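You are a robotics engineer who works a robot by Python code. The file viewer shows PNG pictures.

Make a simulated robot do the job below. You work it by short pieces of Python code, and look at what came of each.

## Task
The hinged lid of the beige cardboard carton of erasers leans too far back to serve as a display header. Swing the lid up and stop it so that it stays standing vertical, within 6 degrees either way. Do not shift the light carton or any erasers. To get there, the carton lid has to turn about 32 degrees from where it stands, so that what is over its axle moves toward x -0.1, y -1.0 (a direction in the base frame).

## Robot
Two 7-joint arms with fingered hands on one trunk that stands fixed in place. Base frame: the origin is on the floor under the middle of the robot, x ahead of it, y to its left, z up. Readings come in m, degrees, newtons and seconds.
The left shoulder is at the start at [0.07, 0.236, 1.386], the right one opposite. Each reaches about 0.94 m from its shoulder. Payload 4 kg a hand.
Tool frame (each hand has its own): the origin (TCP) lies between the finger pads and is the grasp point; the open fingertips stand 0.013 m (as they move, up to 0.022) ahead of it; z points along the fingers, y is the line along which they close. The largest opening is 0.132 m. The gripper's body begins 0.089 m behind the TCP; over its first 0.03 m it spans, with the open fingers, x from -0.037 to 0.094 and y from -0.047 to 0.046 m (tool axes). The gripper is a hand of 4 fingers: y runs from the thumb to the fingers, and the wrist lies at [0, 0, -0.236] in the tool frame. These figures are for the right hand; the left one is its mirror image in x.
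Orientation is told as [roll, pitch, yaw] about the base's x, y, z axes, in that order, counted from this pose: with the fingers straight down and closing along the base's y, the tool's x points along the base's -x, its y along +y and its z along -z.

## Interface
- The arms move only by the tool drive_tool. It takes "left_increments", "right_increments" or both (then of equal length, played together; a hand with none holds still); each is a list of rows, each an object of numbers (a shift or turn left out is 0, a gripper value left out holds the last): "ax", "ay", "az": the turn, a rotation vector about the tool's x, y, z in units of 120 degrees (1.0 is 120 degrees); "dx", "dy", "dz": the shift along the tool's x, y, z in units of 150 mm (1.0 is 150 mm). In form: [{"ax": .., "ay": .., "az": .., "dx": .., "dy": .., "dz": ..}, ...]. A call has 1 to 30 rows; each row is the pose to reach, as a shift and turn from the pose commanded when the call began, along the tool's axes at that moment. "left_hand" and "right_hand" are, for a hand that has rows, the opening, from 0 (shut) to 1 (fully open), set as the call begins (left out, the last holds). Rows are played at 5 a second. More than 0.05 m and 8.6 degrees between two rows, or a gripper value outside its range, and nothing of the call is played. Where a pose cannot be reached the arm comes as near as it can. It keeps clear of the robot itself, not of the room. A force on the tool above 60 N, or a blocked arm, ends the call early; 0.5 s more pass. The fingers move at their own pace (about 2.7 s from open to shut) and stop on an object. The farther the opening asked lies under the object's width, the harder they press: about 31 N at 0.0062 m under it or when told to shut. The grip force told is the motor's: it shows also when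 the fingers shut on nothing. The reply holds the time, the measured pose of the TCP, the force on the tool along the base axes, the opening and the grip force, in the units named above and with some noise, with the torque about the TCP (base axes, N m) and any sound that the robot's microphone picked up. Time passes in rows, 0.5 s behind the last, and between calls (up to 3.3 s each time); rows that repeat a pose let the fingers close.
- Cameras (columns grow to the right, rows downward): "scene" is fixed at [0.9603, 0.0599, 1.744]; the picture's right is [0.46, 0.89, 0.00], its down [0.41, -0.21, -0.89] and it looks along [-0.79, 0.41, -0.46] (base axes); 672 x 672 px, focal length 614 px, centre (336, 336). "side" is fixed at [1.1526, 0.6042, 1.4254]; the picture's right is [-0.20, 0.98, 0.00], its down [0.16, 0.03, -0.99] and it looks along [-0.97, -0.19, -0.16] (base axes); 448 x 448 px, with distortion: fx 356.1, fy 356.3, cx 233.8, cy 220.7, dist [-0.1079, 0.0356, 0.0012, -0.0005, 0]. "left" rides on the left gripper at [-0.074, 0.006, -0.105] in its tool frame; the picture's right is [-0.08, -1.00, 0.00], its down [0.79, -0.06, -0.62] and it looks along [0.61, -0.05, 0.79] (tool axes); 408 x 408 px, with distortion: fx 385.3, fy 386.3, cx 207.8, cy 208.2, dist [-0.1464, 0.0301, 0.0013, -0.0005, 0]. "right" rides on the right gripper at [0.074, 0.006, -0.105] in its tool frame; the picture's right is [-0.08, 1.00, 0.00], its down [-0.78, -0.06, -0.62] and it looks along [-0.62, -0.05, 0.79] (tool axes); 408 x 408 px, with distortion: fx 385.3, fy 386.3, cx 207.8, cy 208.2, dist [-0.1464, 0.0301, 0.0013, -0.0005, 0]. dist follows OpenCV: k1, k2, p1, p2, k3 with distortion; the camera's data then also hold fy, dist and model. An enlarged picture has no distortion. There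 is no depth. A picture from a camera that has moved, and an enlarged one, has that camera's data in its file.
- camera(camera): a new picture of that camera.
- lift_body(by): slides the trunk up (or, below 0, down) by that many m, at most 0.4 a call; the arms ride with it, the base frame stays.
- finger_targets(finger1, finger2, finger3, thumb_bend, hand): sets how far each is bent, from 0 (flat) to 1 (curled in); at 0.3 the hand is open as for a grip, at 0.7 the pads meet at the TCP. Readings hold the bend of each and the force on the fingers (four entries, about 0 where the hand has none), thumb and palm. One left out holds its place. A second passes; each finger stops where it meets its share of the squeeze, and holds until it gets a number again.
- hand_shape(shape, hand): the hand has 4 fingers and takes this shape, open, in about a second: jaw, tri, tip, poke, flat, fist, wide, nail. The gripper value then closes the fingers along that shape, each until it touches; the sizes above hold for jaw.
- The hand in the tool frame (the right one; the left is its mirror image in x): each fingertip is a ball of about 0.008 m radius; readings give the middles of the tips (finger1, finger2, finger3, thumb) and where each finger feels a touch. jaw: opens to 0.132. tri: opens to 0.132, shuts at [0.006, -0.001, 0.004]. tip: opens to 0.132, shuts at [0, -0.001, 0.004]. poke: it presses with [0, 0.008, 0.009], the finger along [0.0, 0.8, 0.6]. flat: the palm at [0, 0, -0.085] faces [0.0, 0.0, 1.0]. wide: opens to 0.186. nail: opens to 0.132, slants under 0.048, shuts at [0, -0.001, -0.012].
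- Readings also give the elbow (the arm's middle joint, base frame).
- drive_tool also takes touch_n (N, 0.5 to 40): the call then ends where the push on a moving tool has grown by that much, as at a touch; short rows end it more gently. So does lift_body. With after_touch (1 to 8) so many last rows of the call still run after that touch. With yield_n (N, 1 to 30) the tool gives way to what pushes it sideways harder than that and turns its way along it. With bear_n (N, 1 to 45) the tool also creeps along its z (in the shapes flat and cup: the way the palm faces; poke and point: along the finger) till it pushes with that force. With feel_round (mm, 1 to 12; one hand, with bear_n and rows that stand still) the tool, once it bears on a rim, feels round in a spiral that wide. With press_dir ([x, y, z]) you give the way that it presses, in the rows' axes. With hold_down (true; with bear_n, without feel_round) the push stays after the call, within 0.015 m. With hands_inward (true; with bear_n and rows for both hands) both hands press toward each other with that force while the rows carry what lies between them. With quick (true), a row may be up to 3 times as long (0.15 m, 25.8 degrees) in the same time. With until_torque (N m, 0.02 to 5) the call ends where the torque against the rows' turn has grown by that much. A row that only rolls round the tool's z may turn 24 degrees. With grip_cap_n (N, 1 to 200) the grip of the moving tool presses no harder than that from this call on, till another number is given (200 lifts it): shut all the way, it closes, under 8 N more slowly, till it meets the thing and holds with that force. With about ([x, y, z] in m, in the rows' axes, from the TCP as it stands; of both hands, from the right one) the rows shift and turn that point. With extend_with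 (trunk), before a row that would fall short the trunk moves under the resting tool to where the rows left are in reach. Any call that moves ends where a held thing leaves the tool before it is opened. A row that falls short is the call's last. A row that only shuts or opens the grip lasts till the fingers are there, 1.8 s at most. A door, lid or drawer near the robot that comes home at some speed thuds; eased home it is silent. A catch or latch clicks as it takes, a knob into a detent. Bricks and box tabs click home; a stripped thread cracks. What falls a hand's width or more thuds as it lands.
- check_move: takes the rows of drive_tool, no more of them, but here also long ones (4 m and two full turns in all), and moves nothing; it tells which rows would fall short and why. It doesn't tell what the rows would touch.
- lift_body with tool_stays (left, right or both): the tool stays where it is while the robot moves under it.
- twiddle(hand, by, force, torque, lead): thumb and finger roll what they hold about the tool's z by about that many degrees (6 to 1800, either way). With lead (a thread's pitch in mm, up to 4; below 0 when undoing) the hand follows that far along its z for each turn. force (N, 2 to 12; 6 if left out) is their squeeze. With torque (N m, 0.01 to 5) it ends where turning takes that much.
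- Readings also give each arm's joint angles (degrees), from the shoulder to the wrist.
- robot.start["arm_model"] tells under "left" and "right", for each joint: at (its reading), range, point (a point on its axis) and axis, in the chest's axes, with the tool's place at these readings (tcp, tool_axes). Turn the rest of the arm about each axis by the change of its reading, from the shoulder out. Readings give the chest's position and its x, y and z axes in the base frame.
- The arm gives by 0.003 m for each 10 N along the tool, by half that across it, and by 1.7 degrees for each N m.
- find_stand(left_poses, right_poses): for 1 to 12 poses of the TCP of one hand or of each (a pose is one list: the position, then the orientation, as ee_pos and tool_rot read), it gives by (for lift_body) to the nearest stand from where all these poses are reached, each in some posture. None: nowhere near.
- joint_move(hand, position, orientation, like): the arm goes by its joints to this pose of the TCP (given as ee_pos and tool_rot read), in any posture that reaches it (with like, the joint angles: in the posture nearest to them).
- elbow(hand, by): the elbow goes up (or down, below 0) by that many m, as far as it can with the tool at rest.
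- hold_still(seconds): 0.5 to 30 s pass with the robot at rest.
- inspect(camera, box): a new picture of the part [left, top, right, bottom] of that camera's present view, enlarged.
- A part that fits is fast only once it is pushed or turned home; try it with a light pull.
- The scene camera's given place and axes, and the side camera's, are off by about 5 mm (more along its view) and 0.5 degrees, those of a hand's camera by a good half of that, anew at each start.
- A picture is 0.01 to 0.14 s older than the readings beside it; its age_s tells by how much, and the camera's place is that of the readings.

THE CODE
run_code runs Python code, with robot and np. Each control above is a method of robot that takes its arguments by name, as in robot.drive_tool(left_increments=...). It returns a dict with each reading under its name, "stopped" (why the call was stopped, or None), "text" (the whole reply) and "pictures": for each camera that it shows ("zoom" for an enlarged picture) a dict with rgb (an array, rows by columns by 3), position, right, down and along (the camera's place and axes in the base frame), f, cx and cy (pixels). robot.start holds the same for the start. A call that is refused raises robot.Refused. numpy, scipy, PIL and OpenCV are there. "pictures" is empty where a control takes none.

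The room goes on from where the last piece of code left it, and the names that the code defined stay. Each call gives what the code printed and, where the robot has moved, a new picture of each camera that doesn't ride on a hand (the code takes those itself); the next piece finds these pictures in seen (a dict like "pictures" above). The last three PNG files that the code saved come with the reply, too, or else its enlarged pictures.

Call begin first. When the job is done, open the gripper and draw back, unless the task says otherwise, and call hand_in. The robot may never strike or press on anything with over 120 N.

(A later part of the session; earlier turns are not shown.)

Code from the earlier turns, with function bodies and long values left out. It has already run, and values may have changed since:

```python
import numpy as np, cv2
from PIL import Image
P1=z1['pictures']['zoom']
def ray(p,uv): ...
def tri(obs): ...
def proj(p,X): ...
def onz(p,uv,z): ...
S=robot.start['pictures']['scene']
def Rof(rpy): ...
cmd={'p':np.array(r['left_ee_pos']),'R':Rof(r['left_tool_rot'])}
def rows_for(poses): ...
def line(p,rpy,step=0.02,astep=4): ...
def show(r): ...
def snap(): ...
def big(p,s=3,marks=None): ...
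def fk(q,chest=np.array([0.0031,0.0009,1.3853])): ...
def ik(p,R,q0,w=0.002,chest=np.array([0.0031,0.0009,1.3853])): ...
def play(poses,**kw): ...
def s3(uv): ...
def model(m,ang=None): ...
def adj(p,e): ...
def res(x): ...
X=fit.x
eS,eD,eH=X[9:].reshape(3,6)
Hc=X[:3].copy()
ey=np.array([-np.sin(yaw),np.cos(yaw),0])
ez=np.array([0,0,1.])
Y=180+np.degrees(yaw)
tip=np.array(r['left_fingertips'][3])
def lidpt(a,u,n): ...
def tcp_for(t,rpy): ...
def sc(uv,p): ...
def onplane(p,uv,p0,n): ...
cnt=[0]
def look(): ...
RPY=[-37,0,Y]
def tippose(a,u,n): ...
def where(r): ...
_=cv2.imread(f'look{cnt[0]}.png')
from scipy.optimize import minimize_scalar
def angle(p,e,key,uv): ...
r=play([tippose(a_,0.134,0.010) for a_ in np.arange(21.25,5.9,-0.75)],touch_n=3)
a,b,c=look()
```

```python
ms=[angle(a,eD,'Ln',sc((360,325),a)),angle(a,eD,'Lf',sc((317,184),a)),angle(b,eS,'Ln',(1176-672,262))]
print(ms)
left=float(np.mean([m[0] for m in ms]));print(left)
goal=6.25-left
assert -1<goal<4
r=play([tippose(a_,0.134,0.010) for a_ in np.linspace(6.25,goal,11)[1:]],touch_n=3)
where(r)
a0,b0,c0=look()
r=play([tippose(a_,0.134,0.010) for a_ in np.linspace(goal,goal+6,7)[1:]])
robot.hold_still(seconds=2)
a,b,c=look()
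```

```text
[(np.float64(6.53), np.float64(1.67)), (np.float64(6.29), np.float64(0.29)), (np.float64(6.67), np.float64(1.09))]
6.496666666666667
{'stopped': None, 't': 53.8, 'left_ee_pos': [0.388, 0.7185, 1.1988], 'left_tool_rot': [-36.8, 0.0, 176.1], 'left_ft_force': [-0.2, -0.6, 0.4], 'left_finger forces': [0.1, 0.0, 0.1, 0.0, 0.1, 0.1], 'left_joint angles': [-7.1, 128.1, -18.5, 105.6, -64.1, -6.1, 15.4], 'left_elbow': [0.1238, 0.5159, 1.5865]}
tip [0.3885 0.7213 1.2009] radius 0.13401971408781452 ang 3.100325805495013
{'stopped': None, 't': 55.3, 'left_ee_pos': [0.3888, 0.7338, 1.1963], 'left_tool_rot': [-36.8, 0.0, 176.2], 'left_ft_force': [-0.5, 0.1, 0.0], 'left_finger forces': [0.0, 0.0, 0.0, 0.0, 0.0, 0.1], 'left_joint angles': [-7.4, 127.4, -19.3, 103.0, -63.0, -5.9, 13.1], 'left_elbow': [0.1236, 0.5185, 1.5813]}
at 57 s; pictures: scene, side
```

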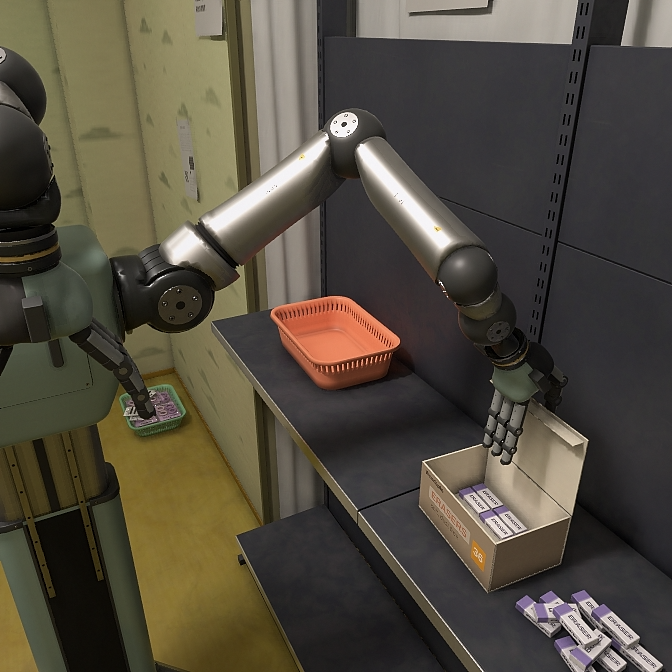

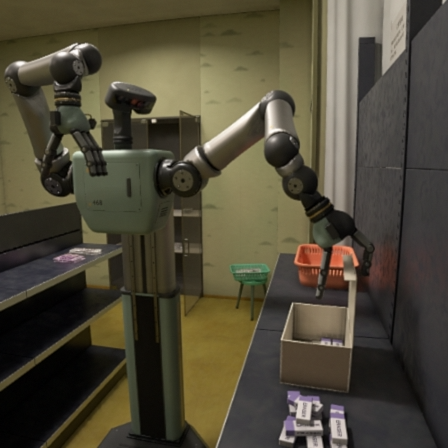

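View /workdir/runs/start0/look4.png

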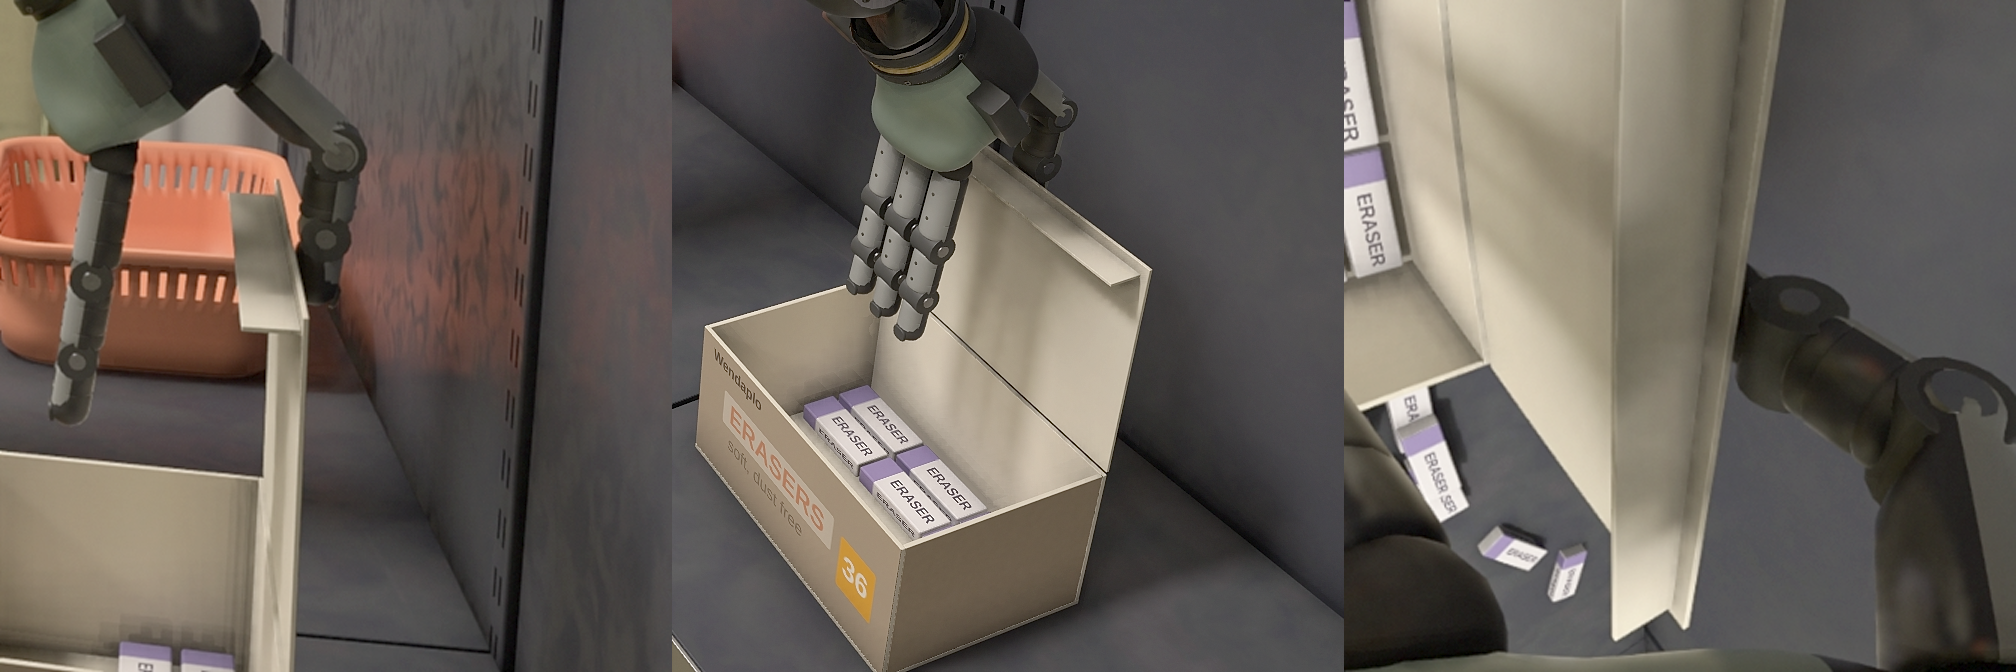

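View /workdir/runs/start0/look5.png

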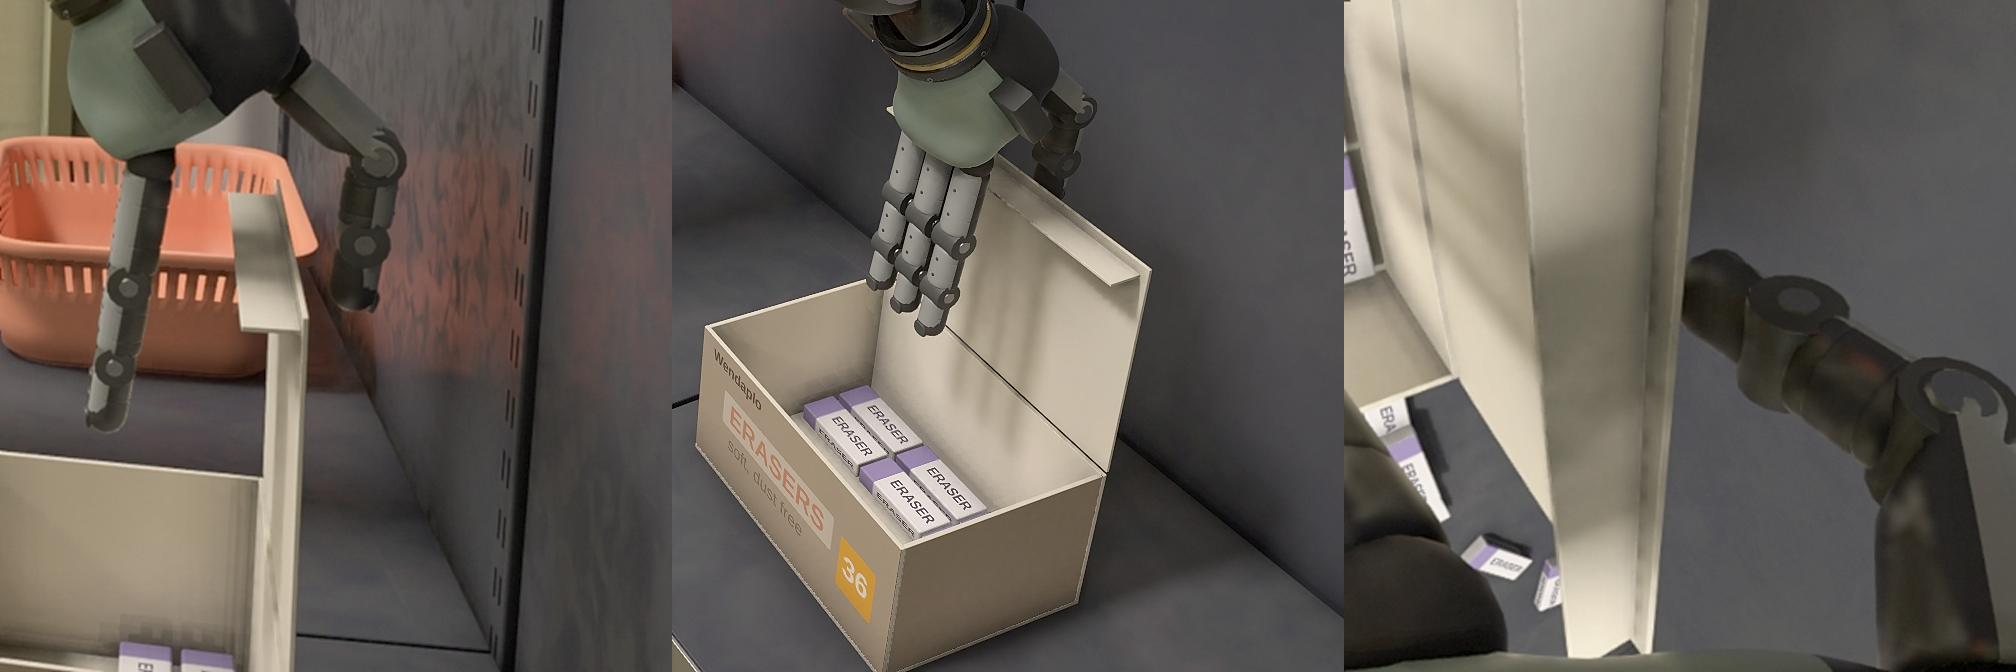

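```python
print([angle(a,eD,'Ln',sc((306,318),a)),angle(a,eD,'Lf',sc((278,181),a)),angle(b,eS,'Ln',(1151-672,269))])
r=play(line(cmd['p']+[0,0,0.15],RPY,step=0.01))
r=play(line([0.33,0.50,1.40],[-10,0,Y],step=0.015))
robot.hand_shape(shape='jaw',hand='left')
r=robot.hold_still(seconds=8);show(r);print(r['left_grip_width'])
f1=robot.inspect(camera='scene',box=[400,360,640,600])['pictures']['zoom']
f2=robot.inspect(camera='side',box=[265,250,415,400])['pictures']['zoom']
now=robot.camera(camera='scene')['pictures']['scene']
top=np.hstack([f1['rgb'],cv2.resize(f2['rgb'],(672,672),interpolation=cv2.INTER_CUBIC)])
bl=lambda p,q:((p.astype(float)+q)/2).astype(np.uint8)
bot=np.hstack([bl(f1['rgb'],P1['rgb']),cv2.resize(bl(now['rgb'],S['rgb'])[372:672,372:672],(672,672),interpolation=cv2.INTER_CUBIC)])
Image.fromarray(np.vstack([top,bot])).save('final.png')
```

```text
[(np.float64(-0.63), np.float64(1.69)), (np.float64(-0.45), np.float64(0.59)), (np.float64(-0.36), np.float64(0.57))]
{'stopped': None, 't': 61.5, 'left_ee_pos': [0.3902, 0.7346, 1.3466], 'left_tool_rot': [-36.8, 0.0, 176.2], 'left_ft_force': [-0.4, 0.4, -0.7], 'left_finger forces': [0.0, 0.1, 0.0, 0.0, 0.1, 0.0], 'left_joint angles': [-0.3, 138.8, -16.0, 95.5, -70.2, 10.1, 3.0], 'left_elbow': [0.1, 0.4709, 1.6406]}
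{'stopped': None, 't': 65.3, 'left_ee_pos': [0.329, 0.4992, 1.3971], 'left_tool_rot': [-10.1, 0.1, 175.9], 'left_ft_force': [-0.5, -0.2, 0.1], 'left_finger forces': [0.0, 0.0, 0.0, 0.0, 0.1, 0.1], 'left_joint angles': [14.8, 146.8, -1.9, 112.6, -83.9, 47.0, 11.9], 'left_elbow': [0.0233, 0.4249, 1.6734]}
{'stopped': None, 't': 74.3, 'left_ee_pos': [0.3291, 0.4993, 1.397], 'left_tool_rot': [-10.0, 0.1, 175.9], 'left_ft_force': [0.4, 0.6, 0.6], 'left_finger forces': [0.1, 0.0, 0.0, 0.0, 0.0, 0.0], 'left_joint angles': [14.8, 146.8, -2.0, 112.6, -83.9, 47.0, 11.9], 'left_elbow': [0.0233, 0.4249, 1.6734]}
0.1315
at 74 s; pictures: scene, side, final.png
```

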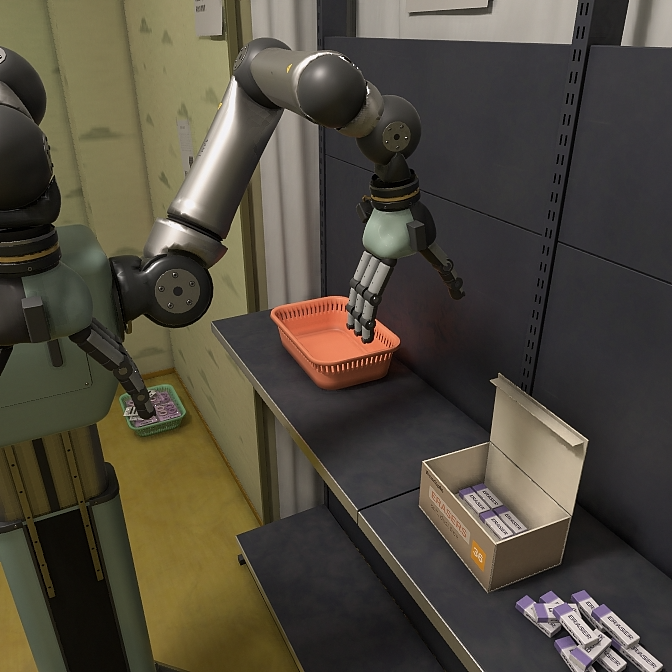

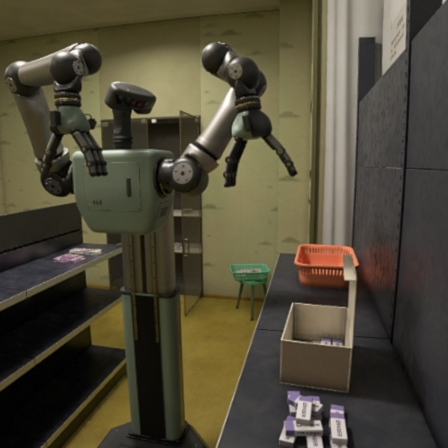

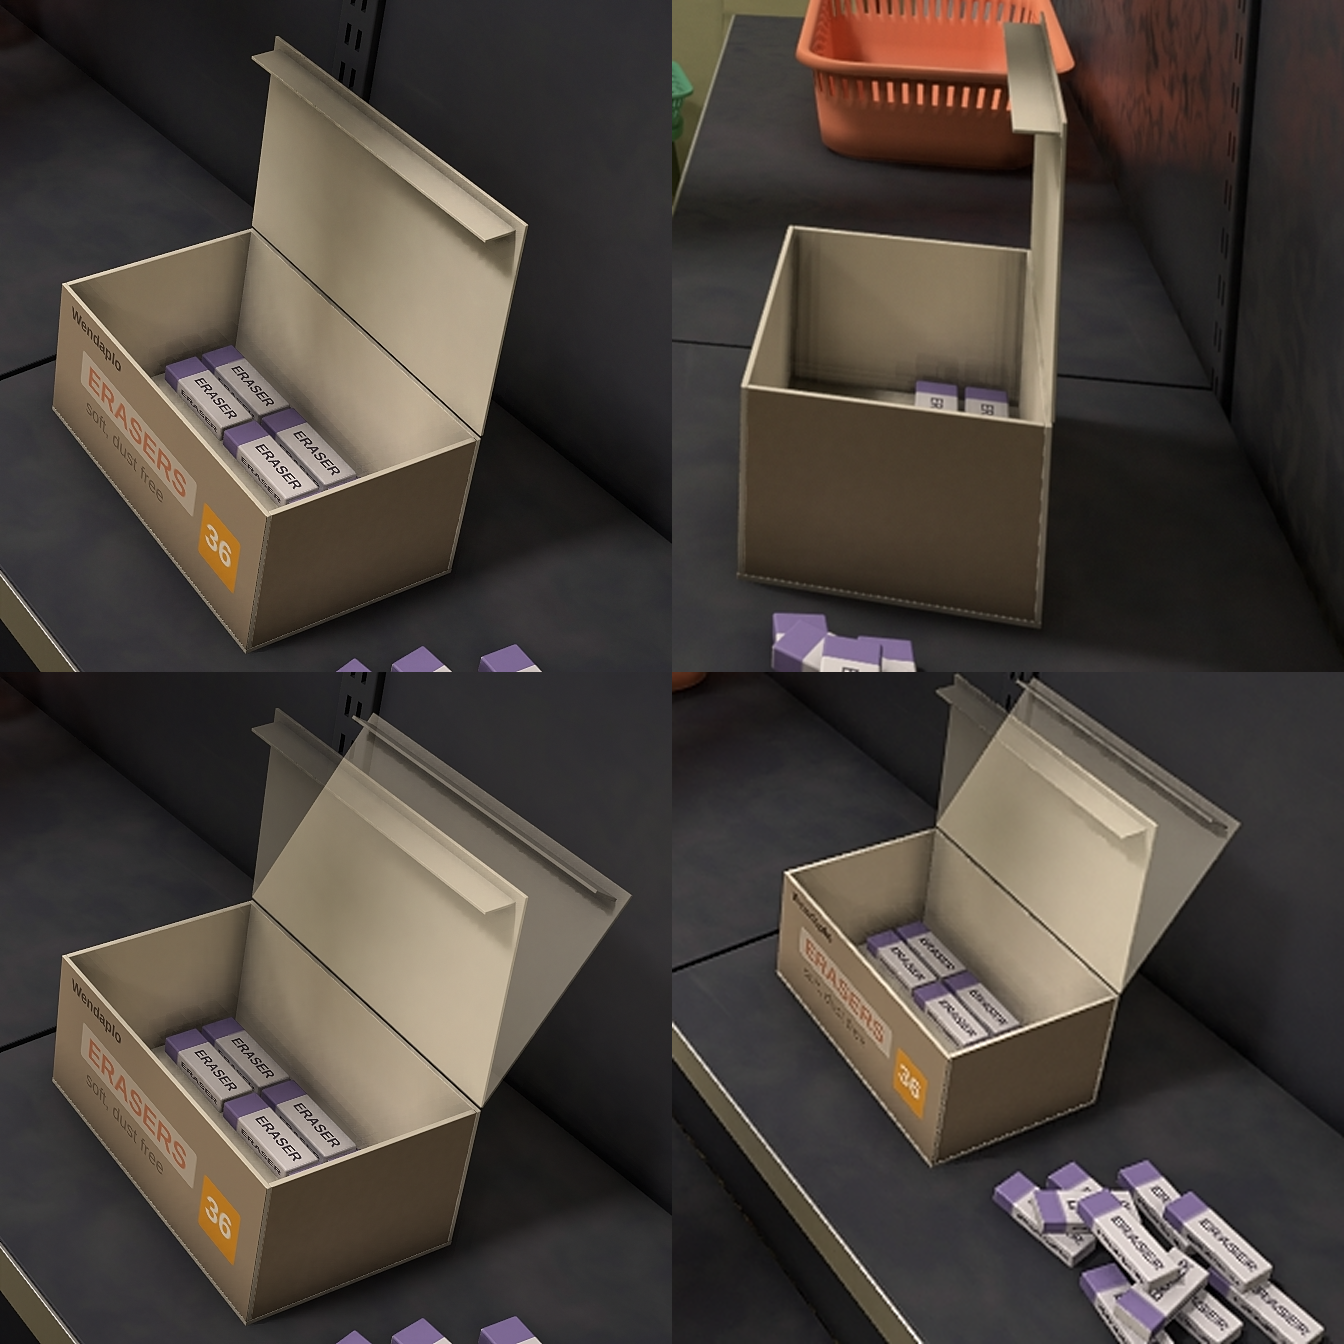

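```python
print([angle(f1,eS,'Ln',(527,224)),angle(f1,eS,'Lf',(277,36)),angle(f2,eD,'Ln',sc((1066-672,124),f2)),angle(f2,eD,'Lf',sc((1043-672,13),f2))])
```

```text
[(np.float64(-0.32), np.float64(0.82)), (np.float64(-0.51), np.float64(0.56)), (np.float64(-0.42), np.float64(0.23)), (np.float64(-0.35), np.float64(0.59))]
at 74 s; pictures: none, as the robot has not moved
```

Request:
hand_in()

```text
Handed in.
```

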